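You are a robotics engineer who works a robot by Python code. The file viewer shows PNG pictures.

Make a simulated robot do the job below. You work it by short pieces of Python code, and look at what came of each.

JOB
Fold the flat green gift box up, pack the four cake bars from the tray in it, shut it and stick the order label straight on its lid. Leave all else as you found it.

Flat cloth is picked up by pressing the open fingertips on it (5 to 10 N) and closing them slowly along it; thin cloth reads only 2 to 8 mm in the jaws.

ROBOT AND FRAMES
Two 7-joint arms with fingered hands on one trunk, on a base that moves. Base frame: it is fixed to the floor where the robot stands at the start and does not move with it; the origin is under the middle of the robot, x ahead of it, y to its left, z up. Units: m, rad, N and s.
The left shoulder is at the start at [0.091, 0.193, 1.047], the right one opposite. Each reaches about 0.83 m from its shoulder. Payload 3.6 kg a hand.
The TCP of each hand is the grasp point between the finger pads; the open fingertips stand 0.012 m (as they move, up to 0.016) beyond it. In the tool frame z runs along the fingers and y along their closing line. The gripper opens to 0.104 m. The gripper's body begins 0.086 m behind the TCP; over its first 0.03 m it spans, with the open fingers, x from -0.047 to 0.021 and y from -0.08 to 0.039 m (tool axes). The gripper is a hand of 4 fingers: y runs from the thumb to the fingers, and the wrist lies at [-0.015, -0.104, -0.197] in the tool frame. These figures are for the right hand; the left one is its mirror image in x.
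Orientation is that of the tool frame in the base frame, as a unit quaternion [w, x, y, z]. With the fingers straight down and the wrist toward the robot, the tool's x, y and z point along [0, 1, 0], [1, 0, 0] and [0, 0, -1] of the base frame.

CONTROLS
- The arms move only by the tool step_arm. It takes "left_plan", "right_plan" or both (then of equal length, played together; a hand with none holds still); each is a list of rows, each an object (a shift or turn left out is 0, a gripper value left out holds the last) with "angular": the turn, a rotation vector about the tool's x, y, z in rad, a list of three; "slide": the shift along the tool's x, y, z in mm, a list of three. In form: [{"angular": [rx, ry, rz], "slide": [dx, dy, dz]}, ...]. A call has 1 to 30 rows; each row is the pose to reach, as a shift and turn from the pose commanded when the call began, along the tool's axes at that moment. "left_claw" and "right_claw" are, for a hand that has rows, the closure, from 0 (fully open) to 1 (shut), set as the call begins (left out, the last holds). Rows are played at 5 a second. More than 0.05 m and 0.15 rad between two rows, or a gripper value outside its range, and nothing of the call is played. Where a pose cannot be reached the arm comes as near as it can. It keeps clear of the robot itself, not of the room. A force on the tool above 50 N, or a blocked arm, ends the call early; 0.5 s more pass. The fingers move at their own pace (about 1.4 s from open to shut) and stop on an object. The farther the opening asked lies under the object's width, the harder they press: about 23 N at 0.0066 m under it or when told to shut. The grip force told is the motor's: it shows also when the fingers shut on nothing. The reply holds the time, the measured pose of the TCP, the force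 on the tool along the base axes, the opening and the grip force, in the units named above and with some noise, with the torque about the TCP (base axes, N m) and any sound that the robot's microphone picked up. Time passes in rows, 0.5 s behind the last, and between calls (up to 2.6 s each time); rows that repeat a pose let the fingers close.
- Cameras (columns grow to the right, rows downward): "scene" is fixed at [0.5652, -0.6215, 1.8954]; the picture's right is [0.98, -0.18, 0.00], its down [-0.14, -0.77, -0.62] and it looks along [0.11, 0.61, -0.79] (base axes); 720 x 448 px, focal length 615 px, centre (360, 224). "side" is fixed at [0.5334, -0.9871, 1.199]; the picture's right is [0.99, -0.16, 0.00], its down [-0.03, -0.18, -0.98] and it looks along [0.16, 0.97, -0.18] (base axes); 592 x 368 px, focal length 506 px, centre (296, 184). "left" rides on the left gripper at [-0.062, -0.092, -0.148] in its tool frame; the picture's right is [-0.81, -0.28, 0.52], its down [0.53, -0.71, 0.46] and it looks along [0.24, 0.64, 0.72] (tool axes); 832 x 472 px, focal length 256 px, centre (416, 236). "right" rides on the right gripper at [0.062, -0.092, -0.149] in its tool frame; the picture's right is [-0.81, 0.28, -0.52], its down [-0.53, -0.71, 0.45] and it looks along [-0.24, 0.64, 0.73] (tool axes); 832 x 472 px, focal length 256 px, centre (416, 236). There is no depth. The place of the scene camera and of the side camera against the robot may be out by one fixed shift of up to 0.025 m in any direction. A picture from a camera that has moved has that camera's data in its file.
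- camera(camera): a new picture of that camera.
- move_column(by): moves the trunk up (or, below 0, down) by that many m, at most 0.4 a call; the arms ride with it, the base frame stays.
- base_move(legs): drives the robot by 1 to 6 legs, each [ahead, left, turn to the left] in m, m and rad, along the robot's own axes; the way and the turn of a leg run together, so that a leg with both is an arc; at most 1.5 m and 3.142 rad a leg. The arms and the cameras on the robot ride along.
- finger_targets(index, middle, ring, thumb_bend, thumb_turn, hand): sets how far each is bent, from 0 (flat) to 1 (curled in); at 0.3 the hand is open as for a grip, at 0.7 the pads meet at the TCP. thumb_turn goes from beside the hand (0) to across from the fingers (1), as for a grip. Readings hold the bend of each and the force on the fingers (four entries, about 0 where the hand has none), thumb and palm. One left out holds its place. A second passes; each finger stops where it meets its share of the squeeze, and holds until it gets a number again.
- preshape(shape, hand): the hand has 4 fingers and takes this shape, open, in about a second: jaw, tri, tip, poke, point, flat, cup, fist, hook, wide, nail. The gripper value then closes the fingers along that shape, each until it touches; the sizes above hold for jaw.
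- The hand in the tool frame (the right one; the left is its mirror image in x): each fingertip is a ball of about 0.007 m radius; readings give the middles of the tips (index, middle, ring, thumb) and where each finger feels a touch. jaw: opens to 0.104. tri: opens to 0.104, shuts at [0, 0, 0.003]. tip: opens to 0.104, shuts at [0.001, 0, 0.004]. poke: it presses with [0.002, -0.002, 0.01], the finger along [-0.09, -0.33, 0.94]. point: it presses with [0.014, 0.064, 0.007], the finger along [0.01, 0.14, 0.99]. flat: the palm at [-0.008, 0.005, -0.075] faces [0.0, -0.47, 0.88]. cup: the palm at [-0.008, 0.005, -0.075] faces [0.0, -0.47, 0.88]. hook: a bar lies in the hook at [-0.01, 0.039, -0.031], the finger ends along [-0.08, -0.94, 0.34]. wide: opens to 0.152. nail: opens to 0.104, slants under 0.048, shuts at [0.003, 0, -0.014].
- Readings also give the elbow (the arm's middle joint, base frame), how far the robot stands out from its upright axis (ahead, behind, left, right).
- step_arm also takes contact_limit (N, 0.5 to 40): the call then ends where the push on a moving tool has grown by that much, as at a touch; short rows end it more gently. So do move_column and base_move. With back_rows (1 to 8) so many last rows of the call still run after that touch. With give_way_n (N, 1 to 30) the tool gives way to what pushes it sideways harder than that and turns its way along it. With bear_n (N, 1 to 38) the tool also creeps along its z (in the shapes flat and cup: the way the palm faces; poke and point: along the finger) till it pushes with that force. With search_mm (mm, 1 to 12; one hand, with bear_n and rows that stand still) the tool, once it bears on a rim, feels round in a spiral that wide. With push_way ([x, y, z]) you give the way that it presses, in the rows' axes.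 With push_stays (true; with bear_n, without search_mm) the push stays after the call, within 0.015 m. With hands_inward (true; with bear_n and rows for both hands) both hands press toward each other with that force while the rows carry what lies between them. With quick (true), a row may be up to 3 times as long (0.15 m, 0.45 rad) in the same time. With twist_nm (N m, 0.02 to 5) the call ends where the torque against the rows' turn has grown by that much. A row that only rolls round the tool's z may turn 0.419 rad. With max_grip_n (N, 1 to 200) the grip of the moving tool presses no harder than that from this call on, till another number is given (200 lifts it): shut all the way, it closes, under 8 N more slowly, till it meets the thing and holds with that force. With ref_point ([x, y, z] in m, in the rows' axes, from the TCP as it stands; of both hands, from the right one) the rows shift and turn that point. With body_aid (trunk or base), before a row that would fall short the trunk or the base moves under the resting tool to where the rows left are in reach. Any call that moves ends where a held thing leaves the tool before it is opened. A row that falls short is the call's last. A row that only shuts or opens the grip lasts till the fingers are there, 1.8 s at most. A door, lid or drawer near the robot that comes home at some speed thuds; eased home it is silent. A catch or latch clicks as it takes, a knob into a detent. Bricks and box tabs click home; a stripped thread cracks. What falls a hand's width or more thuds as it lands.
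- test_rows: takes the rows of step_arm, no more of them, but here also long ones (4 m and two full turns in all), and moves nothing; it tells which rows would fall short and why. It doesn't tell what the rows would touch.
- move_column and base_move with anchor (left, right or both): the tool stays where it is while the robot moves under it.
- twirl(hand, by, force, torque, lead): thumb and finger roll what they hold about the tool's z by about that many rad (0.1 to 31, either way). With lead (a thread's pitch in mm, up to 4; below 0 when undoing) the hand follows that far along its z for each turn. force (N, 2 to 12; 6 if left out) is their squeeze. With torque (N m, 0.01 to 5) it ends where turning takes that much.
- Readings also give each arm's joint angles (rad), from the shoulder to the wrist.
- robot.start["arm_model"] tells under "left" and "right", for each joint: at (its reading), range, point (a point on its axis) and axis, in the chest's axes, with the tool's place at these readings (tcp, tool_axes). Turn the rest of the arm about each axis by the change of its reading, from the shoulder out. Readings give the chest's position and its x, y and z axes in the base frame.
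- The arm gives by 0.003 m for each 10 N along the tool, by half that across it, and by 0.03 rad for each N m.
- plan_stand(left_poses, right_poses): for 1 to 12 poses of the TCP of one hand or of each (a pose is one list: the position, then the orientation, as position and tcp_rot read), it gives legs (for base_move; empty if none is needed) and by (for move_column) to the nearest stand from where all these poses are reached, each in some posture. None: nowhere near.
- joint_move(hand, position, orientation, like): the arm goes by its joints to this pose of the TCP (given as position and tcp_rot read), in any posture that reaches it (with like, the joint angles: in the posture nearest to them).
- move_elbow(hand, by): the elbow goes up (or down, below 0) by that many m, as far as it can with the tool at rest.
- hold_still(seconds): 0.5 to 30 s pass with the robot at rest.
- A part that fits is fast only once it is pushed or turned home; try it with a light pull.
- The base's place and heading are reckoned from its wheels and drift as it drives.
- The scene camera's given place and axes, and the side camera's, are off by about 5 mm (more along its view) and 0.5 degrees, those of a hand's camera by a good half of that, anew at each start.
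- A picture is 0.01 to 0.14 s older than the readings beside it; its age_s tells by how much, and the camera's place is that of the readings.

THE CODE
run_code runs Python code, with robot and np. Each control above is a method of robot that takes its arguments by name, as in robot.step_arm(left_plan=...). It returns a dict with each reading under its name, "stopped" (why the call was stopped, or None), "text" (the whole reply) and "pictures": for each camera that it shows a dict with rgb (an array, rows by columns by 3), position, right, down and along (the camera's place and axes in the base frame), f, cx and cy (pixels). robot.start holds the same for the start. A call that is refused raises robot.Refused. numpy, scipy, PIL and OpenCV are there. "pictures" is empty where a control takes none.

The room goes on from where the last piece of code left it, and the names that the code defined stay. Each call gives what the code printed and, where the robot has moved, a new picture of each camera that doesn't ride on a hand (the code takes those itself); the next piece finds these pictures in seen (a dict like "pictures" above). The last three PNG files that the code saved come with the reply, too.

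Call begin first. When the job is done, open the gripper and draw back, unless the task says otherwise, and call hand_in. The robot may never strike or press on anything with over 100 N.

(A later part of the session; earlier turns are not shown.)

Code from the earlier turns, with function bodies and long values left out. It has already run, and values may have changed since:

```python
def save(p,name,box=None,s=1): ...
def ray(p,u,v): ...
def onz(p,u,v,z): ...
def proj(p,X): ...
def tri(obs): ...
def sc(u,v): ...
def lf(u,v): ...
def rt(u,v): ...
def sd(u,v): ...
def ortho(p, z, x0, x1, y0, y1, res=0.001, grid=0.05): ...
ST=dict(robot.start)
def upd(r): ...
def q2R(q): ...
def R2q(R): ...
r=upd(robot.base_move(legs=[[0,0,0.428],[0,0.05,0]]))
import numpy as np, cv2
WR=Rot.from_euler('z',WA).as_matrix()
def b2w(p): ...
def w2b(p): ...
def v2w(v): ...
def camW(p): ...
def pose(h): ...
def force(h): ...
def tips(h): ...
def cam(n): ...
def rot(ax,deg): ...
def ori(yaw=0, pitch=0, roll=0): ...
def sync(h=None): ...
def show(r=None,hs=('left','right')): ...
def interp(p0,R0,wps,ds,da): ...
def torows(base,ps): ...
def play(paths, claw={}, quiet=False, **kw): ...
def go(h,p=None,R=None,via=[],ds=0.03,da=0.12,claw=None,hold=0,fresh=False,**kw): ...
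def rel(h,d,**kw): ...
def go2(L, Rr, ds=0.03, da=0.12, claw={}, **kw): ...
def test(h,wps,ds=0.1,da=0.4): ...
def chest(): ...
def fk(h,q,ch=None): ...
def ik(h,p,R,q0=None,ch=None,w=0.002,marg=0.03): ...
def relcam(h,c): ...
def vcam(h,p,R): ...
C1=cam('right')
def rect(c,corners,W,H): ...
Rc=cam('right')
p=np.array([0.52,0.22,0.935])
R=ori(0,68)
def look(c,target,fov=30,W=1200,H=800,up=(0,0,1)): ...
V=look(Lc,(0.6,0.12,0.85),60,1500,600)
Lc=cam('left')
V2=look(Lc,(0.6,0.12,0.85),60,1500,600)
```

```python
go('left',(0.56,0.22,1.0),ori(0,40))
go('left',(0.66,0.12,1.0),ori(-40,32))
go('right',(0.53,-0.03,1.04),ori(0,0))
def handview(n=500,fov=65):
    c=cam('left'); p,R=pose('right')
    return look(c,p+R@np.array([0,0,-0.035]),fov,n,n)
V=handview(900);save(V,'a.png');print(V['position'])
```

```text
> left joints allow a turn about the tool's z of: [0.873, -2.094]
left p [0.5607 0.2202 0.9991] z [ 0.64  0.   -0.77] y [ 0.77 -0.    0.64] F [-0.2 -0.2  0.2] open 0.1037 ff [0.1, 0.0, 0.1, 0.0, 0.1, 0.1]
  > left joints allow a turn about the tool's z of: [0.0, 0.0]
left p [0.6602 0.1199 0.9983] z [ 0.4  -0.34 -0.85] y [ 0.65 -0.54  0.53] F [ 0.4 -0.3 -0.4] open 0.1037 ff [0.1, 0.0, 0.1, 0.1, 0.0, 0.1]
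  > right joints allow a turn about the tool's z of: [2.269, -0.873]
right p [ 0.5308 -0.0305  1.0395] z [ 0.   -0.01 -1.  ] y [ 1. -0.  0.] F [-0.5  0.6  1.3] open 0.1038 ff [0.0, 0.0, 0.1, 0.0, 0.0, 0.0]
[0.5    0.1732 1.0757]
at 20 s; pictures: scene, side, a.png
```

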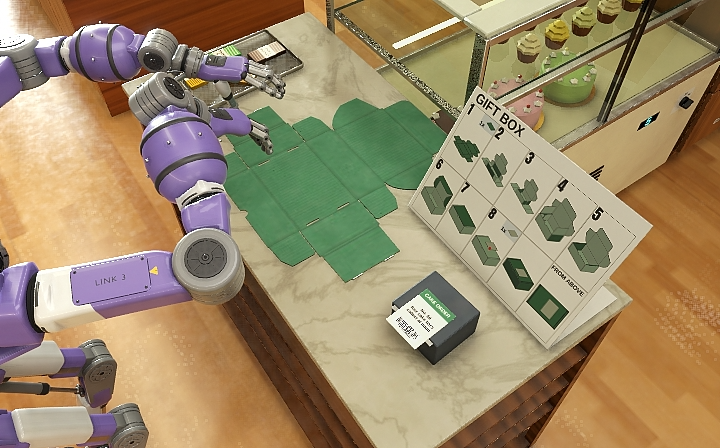

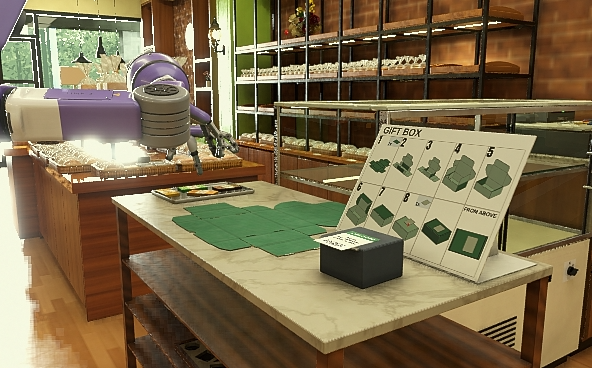

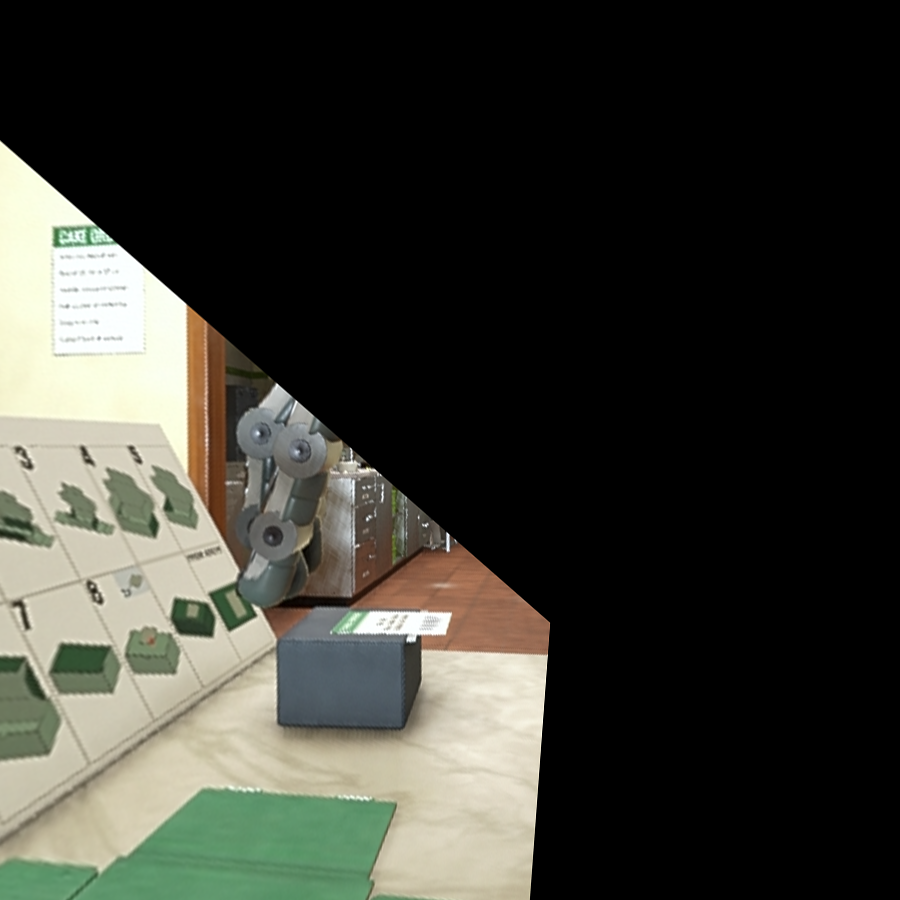

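```python
print(ST['left_joint angles'],ST['right_joint angles'])
pl=np.array([0.62,0.10,1.03]);Rl=ori(-55,45)
print(ik('left',pl,Rl)); vc=vcam('left',pl,Rl); print(vc['position'])
pr=np.array([0.57,-0.06,0.99])
print(proj(vc,pr+np.array([[0.07,0,0],[-0.07,0,0],[0,0,0.1],[-0.08,0,0.13]])))
go('right',pr,ori(0,0))
go('left',pl,Rl)
V=handview(900);save(V,'a.png');print(V['position'])
```

```text
[1.717, 0.881, -1.208, 1.611, 1.386, -0.457, -0.035] [2.007, 0.471, -1.234, 1.915, -2.178, 1.744, -1.864]
(array([ 1.3771,  0.8307, -0.7466,  1.6389,  1.9224, -0.5744, -0.7705]), np.float64(2.913712465692716e-05), np.float64(0.0003669091083916168))
[0.4709 0.2048 1.0682]
[[507.0334 235.7058]
 [656.8952 176.1455]
 [511.5788 125.9292]
 [583.2607  17.6074]]
  > right joints allow a turn about the tool's z of: [2.094, -0.698]
right p [ 0.5733 -0.0605  0.9896] z [ 0. -0. -1.] y [1. 0. 0.] F [ 0.2  0.5 -0.8] open 0.1038 ff [0.0, 0.0, 0.1, 0.0, 0.1, 0.0]
  > left joints allow a turn about the tool's z of: [2.443, -0.175]
left p [0.62   0.1016 1.029 ] z [ 0.41 -0.57 -0.71] y [ 0.41 -0.58  0.7 ] F [ 0.5  0.3 -0.5] open 0.1037 ff [0.0, 0.0, 0.0, 0.0, 0.0, 0.0]
[0.4728 0.204  1.0679]
at 22 s; pictures: scene, side, a.png
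```

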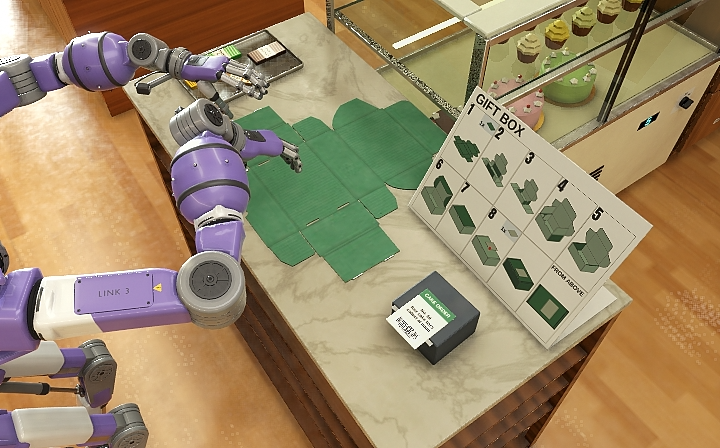

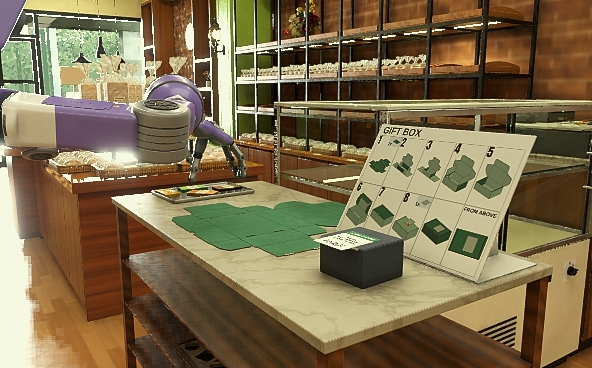

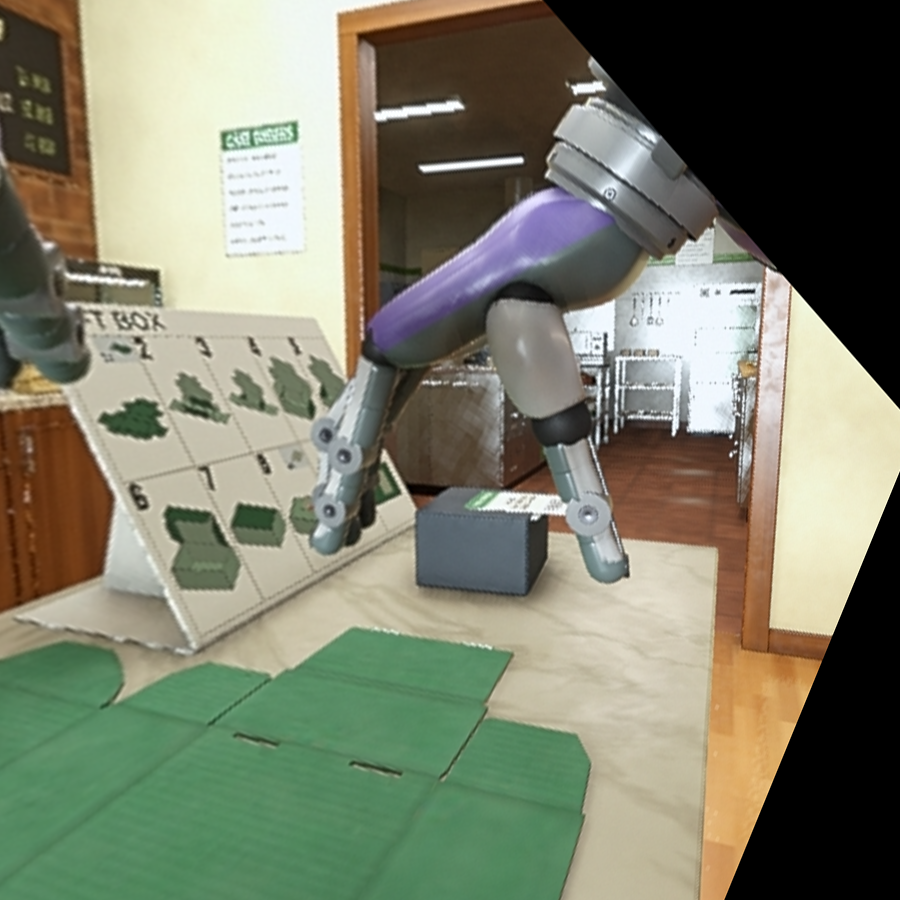

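```python
go('right',(0.55,-0.005,1.01),ori(15,0),quiet=True)
def profile(lbl,res=0.0005):
    c=cam('left'); p,R=pose('right')
    ys=np.arange(0.125,-0.105,-res); zs=np.arange(-0.14,0.03,res)
    Z,Y=np.meshgrid(zs,ys,indexing='ij')
    X=p+Y[...,None]*R[:,1]+Z[...,None]*R[:,2]+0.005*R[:,0]
    uv=proj(c,X).astype(np.float32)
    im=np.ascontiguousarray(cv2.remap(c['rgb'],uv[...,0]-0.5,uv[...,1]-0.5,cv2.INTER_CUBIC))
    for t in ST['right_fingertips']:
        cv2.circle(im,(int((0.125-t[1])/res),int((t[2]+0.14)/res)),2,(255,0,0),-1)
    cv2.drawMarker(im,(int(0.125/res),int(0.14/res)),(0,0,255),cv2.MARKER_CROSS,10,1)
    cv2.putText(im,lbl,(5,20),0,0.7,(0,0,255),2)
    print(lbl,ST['right_bend'],ST['right_fingertips'],ST['right_opening'])
    return im
def claw(h,c,**kw): 
    return upd(robot.step_arm(**{h+'_plan':[dict(slide=[0,0,0])],h+'_claw':c},**kw))
def shape(h,s): return upd(robot.preshape(shape=s,hand=h))
def fing(h,**kw): return upd(robot.finger_targets(hand=h,**kw))
ims=[profile('jaw')]
claw('right',1);ims.append(profile('jaw shut'))
claw('right',0)
shape('right','nail');ims.append(profile('nail'))
claw('right',0.65);ims.append(profile('nail .65'))
claw('right',0.85);ims.append(profile('nail .85'))
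claw('right',1);ims.append(profile('nail 1'))
claw('right',0)
for s in('poke','point','flat','hook','wide','fist'):
    shape('right',s);ims.append(profile(s))
def grid(ims,n): return np.vstack([np.hstack(ims[i:i+n]) for i in range(0,len(ims),n)])
save(grid(ims[:6],3),'a.png');save(grid(ims[6:],3),'b.png')
```

```text
jaw [0.3, 0.3, 0.3, 0.3, 0.97] [[0.0059, 0.0583, 0.0034], [-0.0113, 0.0583, 0.0037], [-0.0276, 0.0587, 0.0002], [0.0002, -0.059, 0.0018]] 0.1038
jaw shut [0.69, 0.71, 0.71, 0.7, 1.0] [[0.0063, 0.0025, 0.0039], [-0.0109, 0.0024, 0.0039], [-0.0273, 0.0034, 0.0007], [0.0001, -0.0039, 0.0023]] 0.0004
nail [0.33, 0.9, 0.93, 0.35, 0.98] [[0.001, 0.0539, 0.0039], [-0.0089, -0.0039, -0.0414], [-0.0249, -0.007, -0.0518], [-0.0001, -0.0609, 0.0019]] 0.0938
nail .65 [0.68, 0.93, 0.95, 0.46, 1.0] [[0.0018, 0.025, -0.0143], [-0.0093, -0.0037, -0.0465], [-0.0244, -0.0065, -0.0552], [0.0016, -0.0258, -0.0151]] 0.0362
nail .85 [0.74, 0.94, 0.96, 0.5, 1.0] [[0.0037, 0.0119, -0.014], [-0.0092, -0.0039, -0.0481], [-0.0251, -0.0074, -0.0573], [0.0034, -0.0132, -0.0152]] 0.0131
nail 1 [0.76, 0.93, 0.95, 0.51, 1.0] [[0.004, 0.0049, -0.0125], [-0.009, -0.0048, -0.0464], [-0.025, -0.0066, -0.0549], [0.0033, -0.0071, -0.0143]] 0.0
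poke [0.68, 0.92, 0.92, 1.0, 0.93] [[0.0018, 0.0044, 0.0039], [-0.0087, -0.0034, -0.0448], [-0.0246, -0.0065, -0.0505], [0.0114, 0.0, -0.0364]] 0.0001
point [0.29, 0.96, 0.97, 0.98, 0.59] [[0.0132, 0.0612, 0.0017], [-0.0103, -0.0084, -0.0517], [-0.0252, -0.0109, -0.0578], [0.0186, 0.0326, -0.0261]] 0.0001
flat [0.02, 0.03, 0.04, 0.34, 0.18] [[0.0122, 0.0939, -0.0224], [-0.0108, 0.1018, -0.0143], [-0.0315, 0.0932, -0.0184], [0.0427, 0.0561, -0.0469]] 0.0961
hook [0.59, 0.5, 0.53, 0.75, 0.17] [[0.0075, 0.0343, -0.0176], [-0.011, 0.0389, -0.0093], [-0.0275, 0.0349, -0.0138], [0.0476, 0.0499, -0.0427]] 0.0396
wide [0.16, 0.18, 0.17, 0.0, 0.78] [[0.0061, 0.0803, -0.0125], [-0.0111, 0.0794, -0.0119], [-0.0278, 0.0782, -0.0139], [0.007, -0.0777, -0.009]] 0.1275
fist [0.97, 0.97, 0.98, 0.86, 0.64] [[0.0054, -0.0075, -0.0538], [-0.0103, -0.0083, -0.0529], [-0.025, -0.0096, -0.0596], [0.0212, 0.0183, -0.0175]] 0.0
at 52 s; pictures: scene, side, a.png, b.png
```

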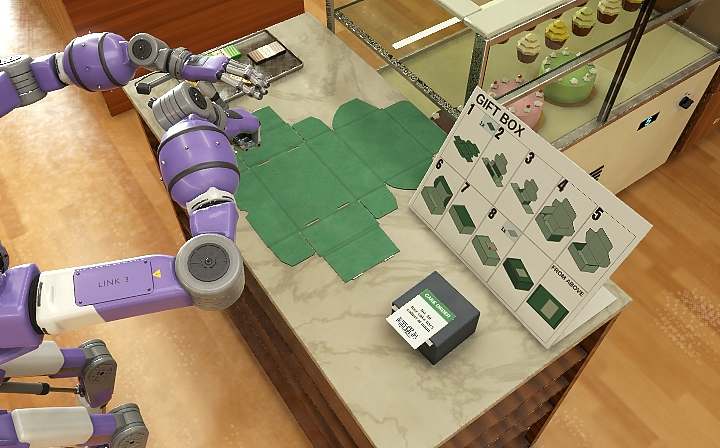

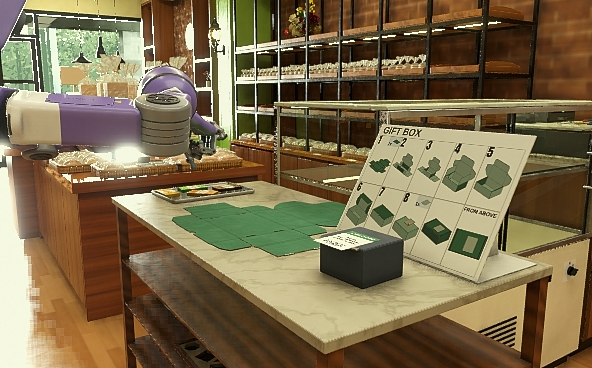

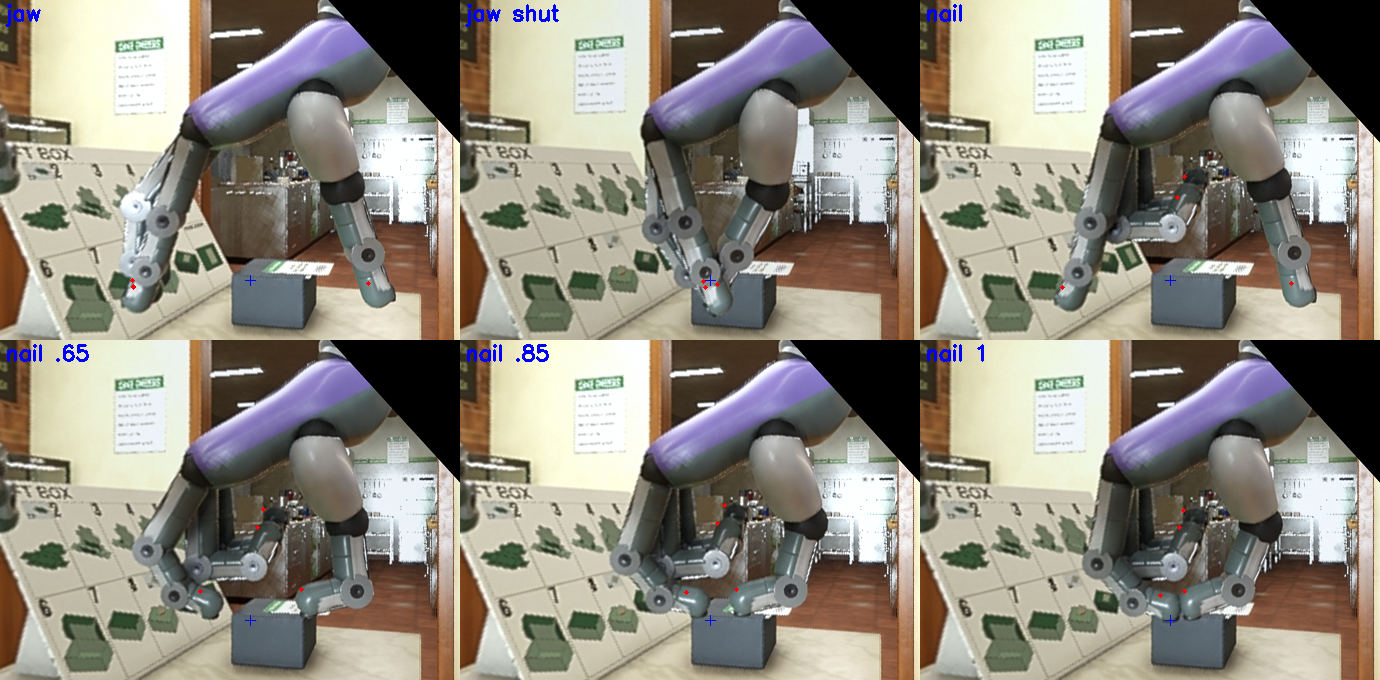

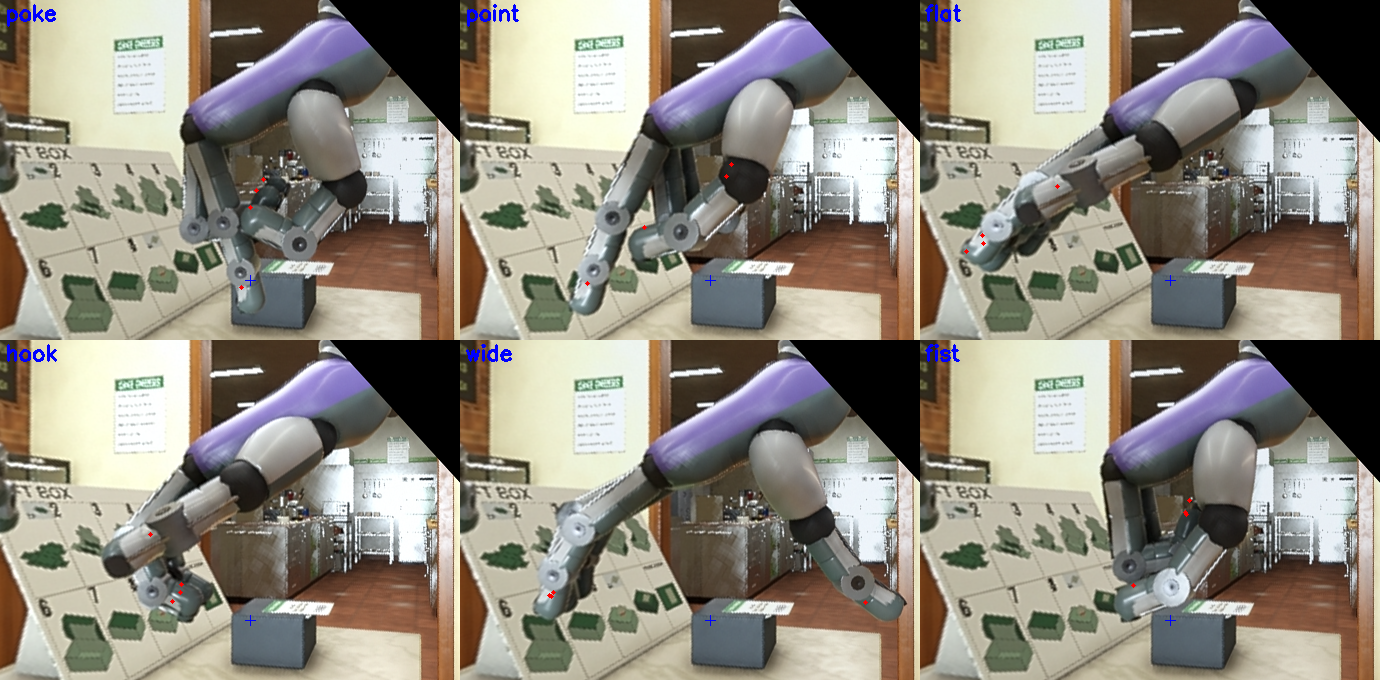

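```python
shape('right','jaw')
go('left',(0.5,0.22,1.02),ori(0,20),ds=0.04,quiet=True)
go('right',(0.5,-0.22,1.02),ori(0,20),ds=0.04,quiet=True)
ql=np.array(ST['left_joint angles']);qr=np.array(ST['right_joint angles']);print(ql,qr)
def flip(q):
    q=q.copy(); q[4]+=-np.pi*np.sign(q[4]); q[5]*=-1; q[6]+=-np.pi*np.sign(q[6]); return q
for h,q in(('left',ql),('right',qr)):
  s=1 if h=='left' else -1
  for q0 in(q,flip(q)):
    print(h,q0.round(2))
    for p,(yw,pt) in [((0.45,0,0.87),(0,0)),((0.45,0,0.87),(0,60)),((0.55,0.28,0.87),(-90,0)),((0.55,0.1,0.87),(-90,0)),((0.55,0.1,0.9),(-90,40)),((0.55,0.1,0.9),(-90,-25)),((0.65,0.1,1.05),(-90,60)),((0.6,0.1,0.9),(45,0)),((0.7,0.15,0.87),(-120,0))]:
        P_=np.array(p)*[1,s,1];R=ori(yw*s,pt); qq=q0
        for a,A in interp(*pose(h),[(P_,R)],0.08,0.3): qq,e,ea=ik(h,a,A,qq)
        print('  ',p,yw,pt,qq.round(2),round(e,3),round(ea,2))
go('left',(0.42,0.22,0.98),ori(0,-22),ds=0.04)
Lc=cam('left');save(Lc,'a.png',None,1.5);save(ortho(Lc,0.25,-0.1,0.7,-0.5,0.5,0.001,0.1),'b.png')
```

```text
[ 1.576  1.244 -0.97   2.414  0.67  -1.319  1.147] [ 1.758  1.255 -1.18   2.416 -2.482  1.292 -1.932]
left [ 1.58  1.24 -0.97  2.41  0.67 -1.32  1.15]
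   (0.45, 0, 0.87) 0 0 [ 1.49  0.43 -1.31  2.14  0.45 -1.79  1.41] 0.0 0.0
   (0.45, 0, 0.87) 0 60 [ 1.11  0.45 -1.68  2.03 -1.13 -1.66  1.61] 0.0 0.0
   (0.55, 0.28, 0.87) -90 0 [ 1.6   0.86 -1.03  1.13  1.86 -1.47 -1.41] 0.0 0.0
   (0.55, 0.1, 0.87) -90 0 [ 1.63  0.63 -1.14  1.36  1.72 -1.27 -0.99] 0.0 0.0
   (0.55, 0.1, 0.9) -90 40 [ 1.33  0.62 -0.74  1.14  2.24 -1.33 -1.49] 0.0 0.0
   (0.55, 0.1, 0.9) -90 -25 [ 1.82  0.47 -1.27  1.37  1.44 -1.54 -0.72] 0.0 0.0
   (0.65, 0.1, 1.05) -90 60 [ 1.82  0.26 -0.49  0.2   2.22 -1.71 -1.63] 0.006 0.04
   (0.6, 0.1, 0.9) 45 0 [ 1.64  0.34 -1.15  1.52  0.48 -1.91  1.64] 0.0 0.0
   (0.7, 0.15, 0.87) -120 0 [ 1.9   0.14 -1.07  0.19  1.62 -1.55 -2.07] 0.044 0.25
left [ 1.58  1.24 -0.97  2.41 -2.47  1.32 -1.99]
   (0.45, 0, 0.87) 0 0 [ 1.49  0.43 -1.31  2.14 -2.69  1.79 -1.73] 0.0 0.0
   (0.45, 0, 0.87) 0 60 [ 2.2  -0.16 -2.54  2.12 -2.83  1.98 -0.46] 0.028 0.25
   (0.55, 0.28, 0.87) -90 0 [ 2.41  1.02 -2.54  1.85 -2.39  0.07 -2.97] 0.055 0.61
   (0.55, 0.1, 0.87) -90 0 [ 2.48  0.57 -2.54  1.86 -1.97  0.08 -2.97] 0.031 0.38
   (0.55, 0.1, 0.9) -90 40 [ 2.14  0.62 -2.41  1.14 -2.65 -1.17 -2.22] 0.0 0.0
   (0.55, 0.1, 0.9) -90 -25 [ 2.63  0.31 -2.54  1.89 -1.74  0.47 -2.97] 0.033 0.4
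   (0.65, 0.1, 1.05) -90 60 [ 1.95  0.3  -2.04  0.2  -2.57 -1.69 -1.77] 0.006 0.04
   (0.6, 0.1, 0.9) 45 0 [ 1.64  0.33 -1.15  1.52 -2.67  1.91 -1.5 ] 0.0 0.0
   (0.7, 0.15, 0.87) -120 0 [ 1.9   0.18 -2.54  0.06 -2.83 -1.52 -2.27] 0.042 0.46
right [ 1.76  1.25 -1.18  2.42 -2.48  1.29 -1.93]
   (0.45, 0, 0.87) 0 0 [ 1.61  0.45 -1.43  2.14 -2.61  1.73 -1.62] 0.0 0.0
   (0.45, 0, 0.87) 0 60 [ 2.2  -0.16 -2.54  2.11 -2.83  1.98 -0.46] 0.028 0.25
   (0.55, 0.28, 0.87) -90 0 [ 2.41  1.01 -2.54  1.85 -2.38  0.07 -2.97] 0.055 0.6
   (0.55, 0.1, 0.87) -90 0 [ 2.48  0.56 -2.54  1.86 -1.97  0.07 -2.97] 0.031 0.38
   (0.55, 0.1, 0.9) -90 40 [ 2.13  0.62 -2.39  1.14 -2.67 -1.17 -2.21] 0.0 0.0
   (0.55, 0.1, 0.9) -90 -25 [ 2.63  0.31 -2.54  1.89 -1.74  0.47 -2.97] 0.033 0.4
   (0.65, 0.1, 1.05) -90 60 [ 1.95  0.3  -2.05  0.2  -2.56 -1.68 -1.78] 0.007 0.04
   (0.6, 0.1, 0.9) 45 0 [ 1.73  0.36 -1.28  1.52 -2.55  1.86 -1.42] 0.0 0.0
   (0.7, 0.15, 0.87) -120 0 [ 1.9   0.18 -2.54  0.06 -2.83 -1.52 -2.27] 0.042 0.46
right [ 1.76  1.25 -1.18  2.42  0.66 -1.29  1.21]
   (0.45, 0, 0.87) 0 0 [ 1.61  0.45 -1.43  2.14  0.53 -1.73  1.52] 0.0 0.0
   (0.45, 0, 0.87) 0 60 [ 1.17  0.44 -1.74  2.02 -1.1  -1.71  1.63] 0.0 0.0
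   (0.55, 0.28, 0.87) -90 0 [ 1.69  0.88 -1.2   1.13  1.96 -1.41 -1.43] 0.0 0.0
   (0.55, 0.1, 0.87) -90 0 [ 1.71  0.65 -1.28  1.36  1.81 -1.2  -1.01] 0.0 0.0
   (0.55, 0.1, 0.9) -90 40 [ 1.37  0.65 -0.84  1.14  2.32 -1.29 -1.52] 0.0 0.0
   (0.55, 0.1, 0.9) -90 -25 [ 1.89  0.48 -1.4   1.36  1.53 -1.46 -0.71] 0.0 0.0
   (0.65, 0.1, 1.05) -90 60 [ 1.82  0.27 -0.57  0.2   2.3  -1.7  -1.64] 0.007 0.04
   (0.6, 0.1, 0.9) 45 0 [ 1.73  0.36 -1.28  1.52  0.59 -1.86  1.73] 0.0 0.0
   (0.7, 0.15, 0.87) -120 0 [ 1.91  0.14 -1.21  0.19  1.76 -1.54 -2.07] 0.044 0.25
  > left joints allow a turn about the tool's z of: [3.491, -2.443]
left p [0.4213 0.22   0.9811] z [-0.37  0.   -0.93] y [ 0.93 -0.   -0.37] F [-0.1 -0.9  0.2] open 0.1037 ff [0.0, 0.0, 0.0, 0.1, 0.0, 0.0]
at 62 s; pictures: scene, side, a.png, b.png
```

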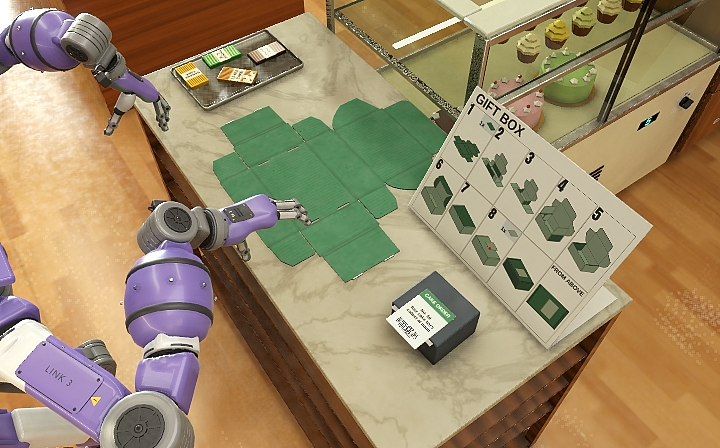

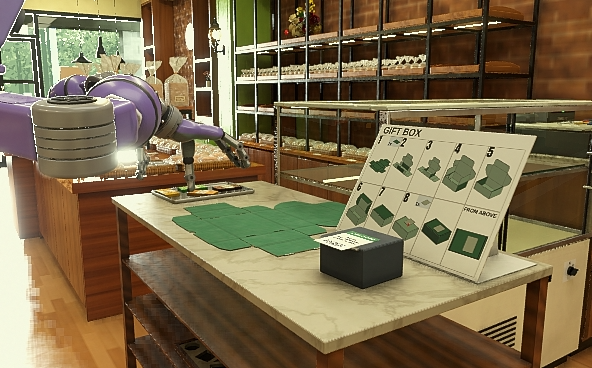

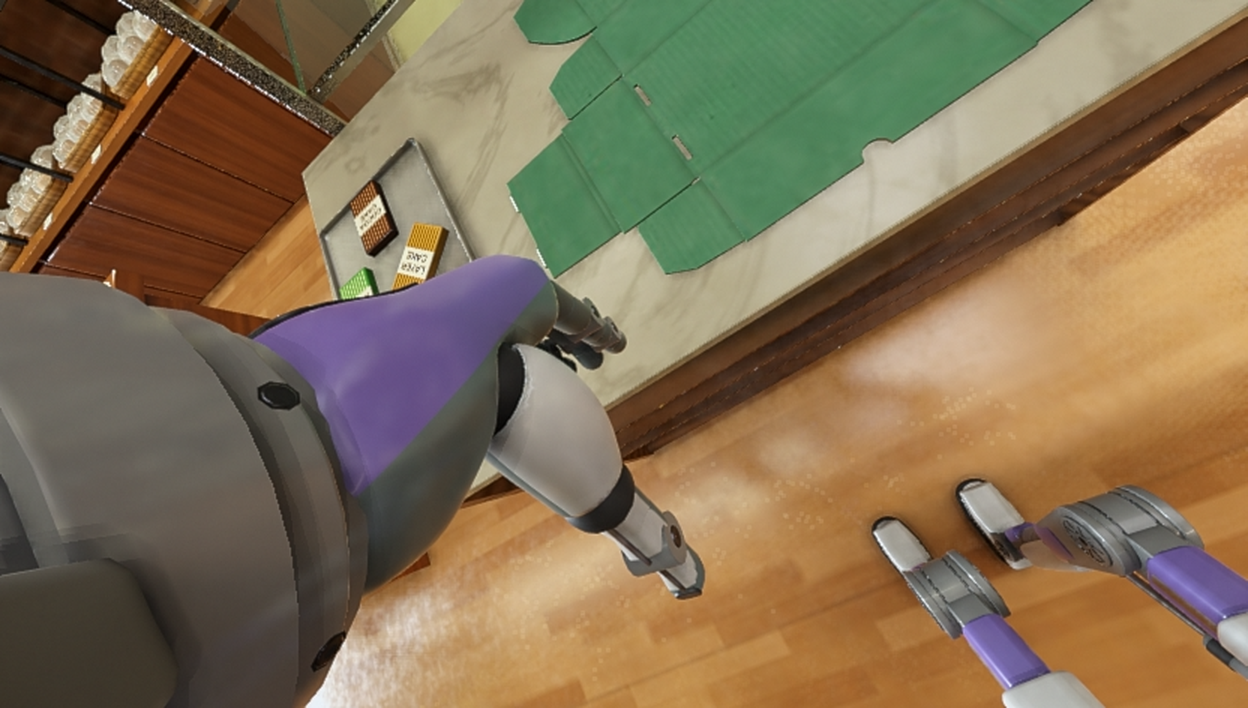

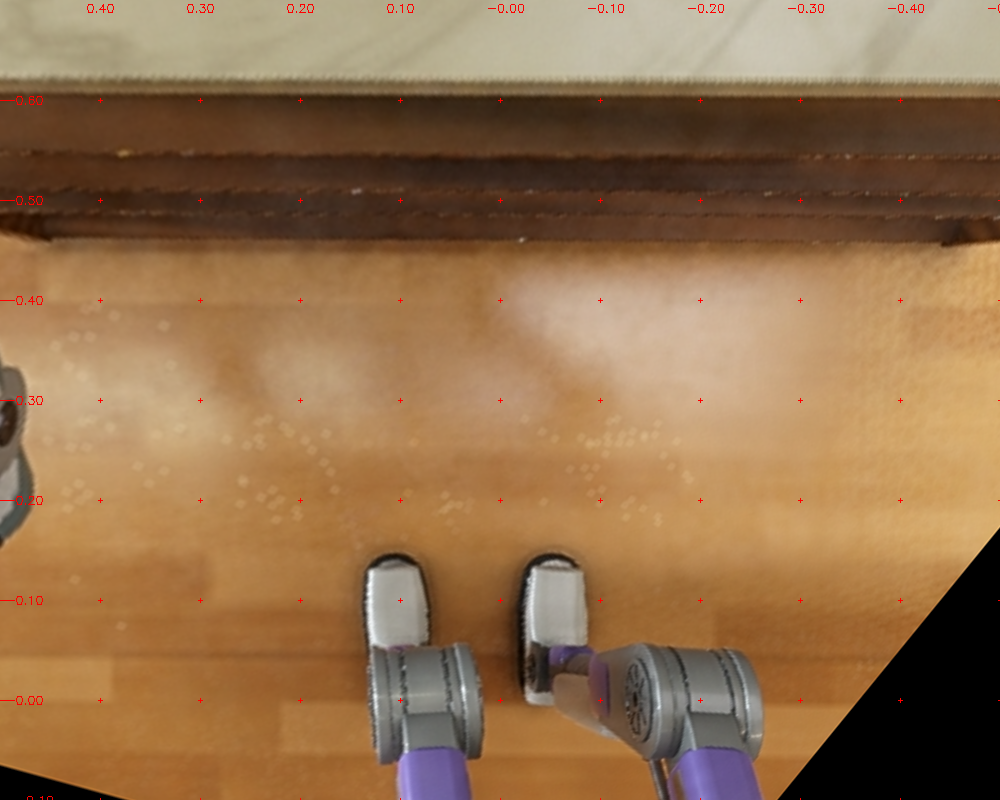

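```python
go('left',(0.45,0.26,1.05),ori(0,20),ds=0.04,quiet=True)
go('right',(0.48,-0.26,1.12),ori(0,35),ds=0.04,quiet=True)
def jmove(h,p,R,like):
    r=upd(robot.joint_move(hand=h,position=[float(x) for x in w2b(p)],orientation=R2q(WR@R),like=[float(x) for x in like])); sync(h); show(r,[h]); return r
q,e,ea=ik('right',np.array([0.48,-0.26,1.12]),ori(0,35),flip(np.array(ST['right_joint angles'])));print(q,e,ea)
jmove('right',(0.48,-0.26,1.12),ori(0,35),q)
print(ST['right_joint angles'])
go('right',(0.45,-0.26,1.05),ori(0,20),ds=0.04,quiet=True)
r=upd(robot.base_move(legs=[[0.13,0,0]]));sync();show(r);print(ST['robot x, y, heading'],chest())
```

```text
!! off target left 0.0101 0.077
!! off target right 0.033 0.085
[ 1.8272  1.502  -1.0119  2.4833  0.7595 -1.1099  1.1432] 0.00937369548471441 0.0414602927590182
Traceback (most recent call last):
  File "code16", line 7, in <module>
    jmove('right',(0.48,-0.26,1.12),ori(0,35),q)
    ~~~~~^^^^^^^^^^^^^^^^^^^^^^^^^^^^^^^^^^^^^^^
  File "code16", line 5, in jmove
    r=upd(robot.joint_move(hand=h,position=[float(x) for x in w2b(p)],orientation=R2q(WR@R),like=[float(x) for x in like])); sync(h); show(r,[h]); return r
          ~~~~~~~~~~~~~~~~^^^^^^^^^^^^^^^^^^^^^^^^^^^^^^^^^^^^^^^^^^^^^^^^^^^^^^^^^^^^^^^^^^^^^^^^^^^^^^^^^^^^^^^^^^^^^^^^
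Refused: it found no way there; nothing moved
at 68 s; pictures: scene, side
```

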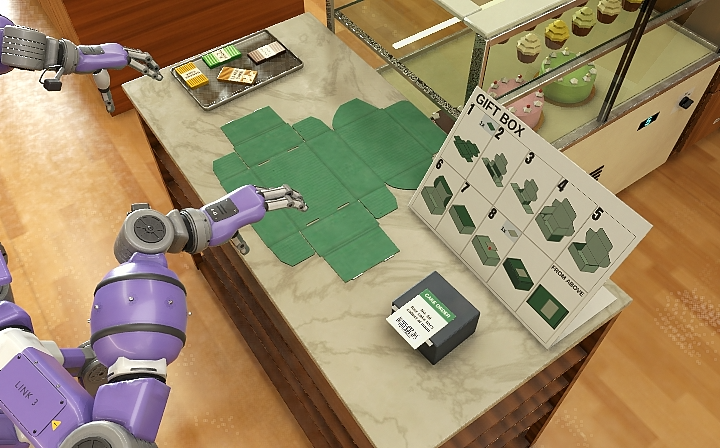

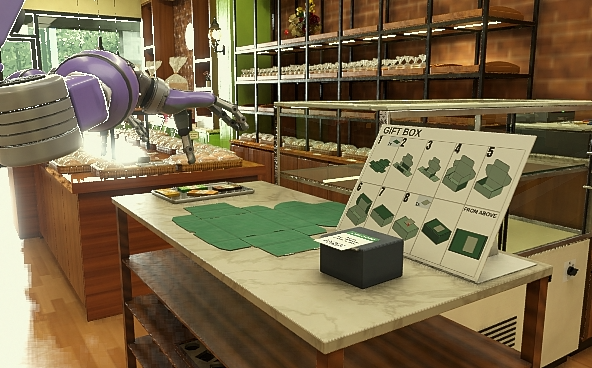

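```python
sync()
p=np.array([0.66,-0.12,1.13]);R=ori(25,40)
print(ik('right',p,R))
go('right',p,R,ds=0.04)
print(ST['right_joint angles'])
q,e,ea=ik('right',p,R,flip(np.array(ST['right_joint angles'])));print(q,e,ea)
jmove('right',p,R,q)
print(ST['right_joint angles'])
```

```text
(array([ 1.9063,  0.8969, -1.1858,  1.8295, -2.3817,  0.6832, -2.3775]), np.float64(2.6438885247647573e-05), np.float64(0.00019618341932741616))
  > right joints allow a turn about the tool's z of: [6.283, -0.349]
right p [ 0.6603 -0.1197  1.1304] z [ 0.58  0.27 -0.77] y [0.7  0.32 0.64] F [-0.2  0.3 -0.2] open 0.0977 ff [0.0, 0.0, 0.1, 0.0, 0.1, 0.0]
[1.89, 0.892, -1.162, 1.833, -2.389, 0.696, -2.382]
[ 1.895   0.8962 -1.1655  1.8273  0.7711 -0.6884  0.7444] 6.999993194664583e-07 8.778551437548916e-06
right p [ 0.6601 -0.1201  1.1299] z [ 0.58  0.27 -0.77] y [0.69 0.33 0.64] F [-0.4  0.3 -0.4] open 0.0977 ff [0.0, 0.0, 0.0, 0.0, 0.1, 0.1]
[1.955, 0.906, -1.239, 1.827, 0.768, -0.665, 0.785]
at 77 s; pictures: scene, side
```

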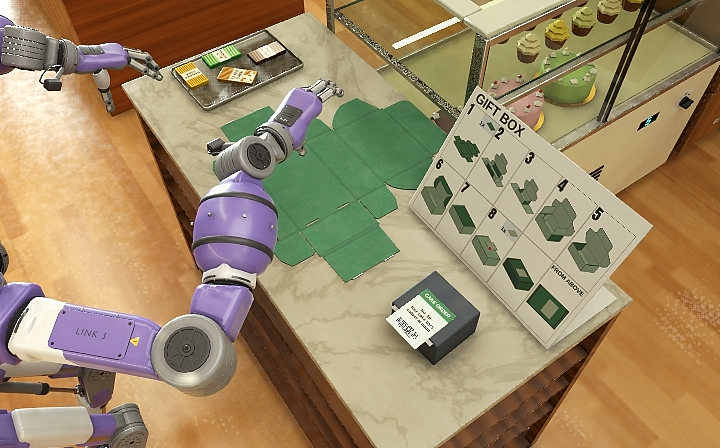

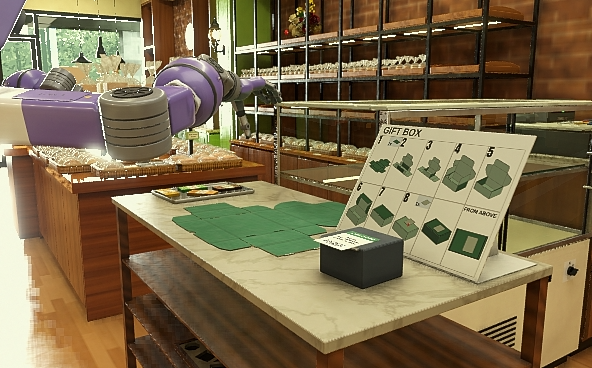

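```python
go2([((0.52,0.2,1.03),ori(0,5))],[((0.52,-0.2,1.03),ori(0,5))],ds=0.04)
r=upd(robot.base_move(legs=[[0.10,0,0]]));sync();show(r);print(ST['robot x, y, heading'],chest())
claw('right',0)
go2([((0.66,0.17,1.0),ori(0,-5))],[((0.66,-0.17,1.0),ori(0,-5))],ds=0.04)
LA=cam('left');RA=cam('right')
save(ortho(LA,0.853,0.44,1.08,-0.33,0.33,0.0005,0.05),'a.png');save(ortho(RA,0.853,0.44,1.08,-0.33,0.33,0.0005,0.05),'b.png')
```

```text
> left joints allow a turn about the tool's z of: [3.665, -2.094]
  > right joints allow a turn about the tool's z of: [2.094, -3.665]
left p [0.5193 0.2009 1.0281] z [ 0.09 -0.   -1.  ] y [ 1.   -0.    0.09] F [-0.4  0.4 -0.5] open 0.1037 ff [0.0, 0.0, 0.0, 0.0, 0.2, 0.1]
right p [ 0.5191 -0.2     1.0302] z [ 0.09  0.   -1.  ] y [ 1.   -0.01  0.09] F [-0.3 -0.3 -0.1] open 0.0977 ff [0.0, 0.1, 0.0, 0.0, 0.0, 0.0]
left p [0.6181 0.2013 1.0298] z [ 0.09 -0.   -1.  ] y [ 1.   -0.    0.09] F [-0.7  0.6  1. ] open 0.1037 ff [0.1, 0.0, 0.0, 0.0, 0.0, 0.0]
right p [ 0.6172 -0.2002  1.0299] z [ 0.09 -0.   -1.  ] y [ 1.   -0.01  0.09] F [-0.7 -1.2  0. ] open 0.0977 ff [0.0, 0.0, 0.0, 0.0, 0.0, 0.0]
[0.0706, 0.0847, 0.424] (array([ 0.1519, -0.0008,  1.1655]), array([[ 0.8741,  0.003 ,  0.4858],
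       [-0.0026,  1.    , -0.0015],
       [-0.4858,  0.    ,  0.8741]]))
  > left joints allow a turn about the tool's z of: [2.269, -2.443]
  > right joints allow a turn about the tool's z of: [2.269, -2.269]
left p [0.6594 0.1688 1.    ] z [-0.08 -0.   -1.  ] y [ 1.   -0.   -0.08] F [0.  0.  0.4] open 0.1037 ff [0.0, 0.0, 0.0, 0.0, 0.1, 0.0]
right p [ 0.6616 -0.1701  0.9996] z [-0.09 -0.   -1.  ] y [ 1.    0.   -0.09] F [-1.   0.   0.2] open 0.0977 ff [0.0, 0.0, 0.0, 0.0, 0.0, 0.0]
at 86 s; pictures: scene, side, a.png, b.png
```

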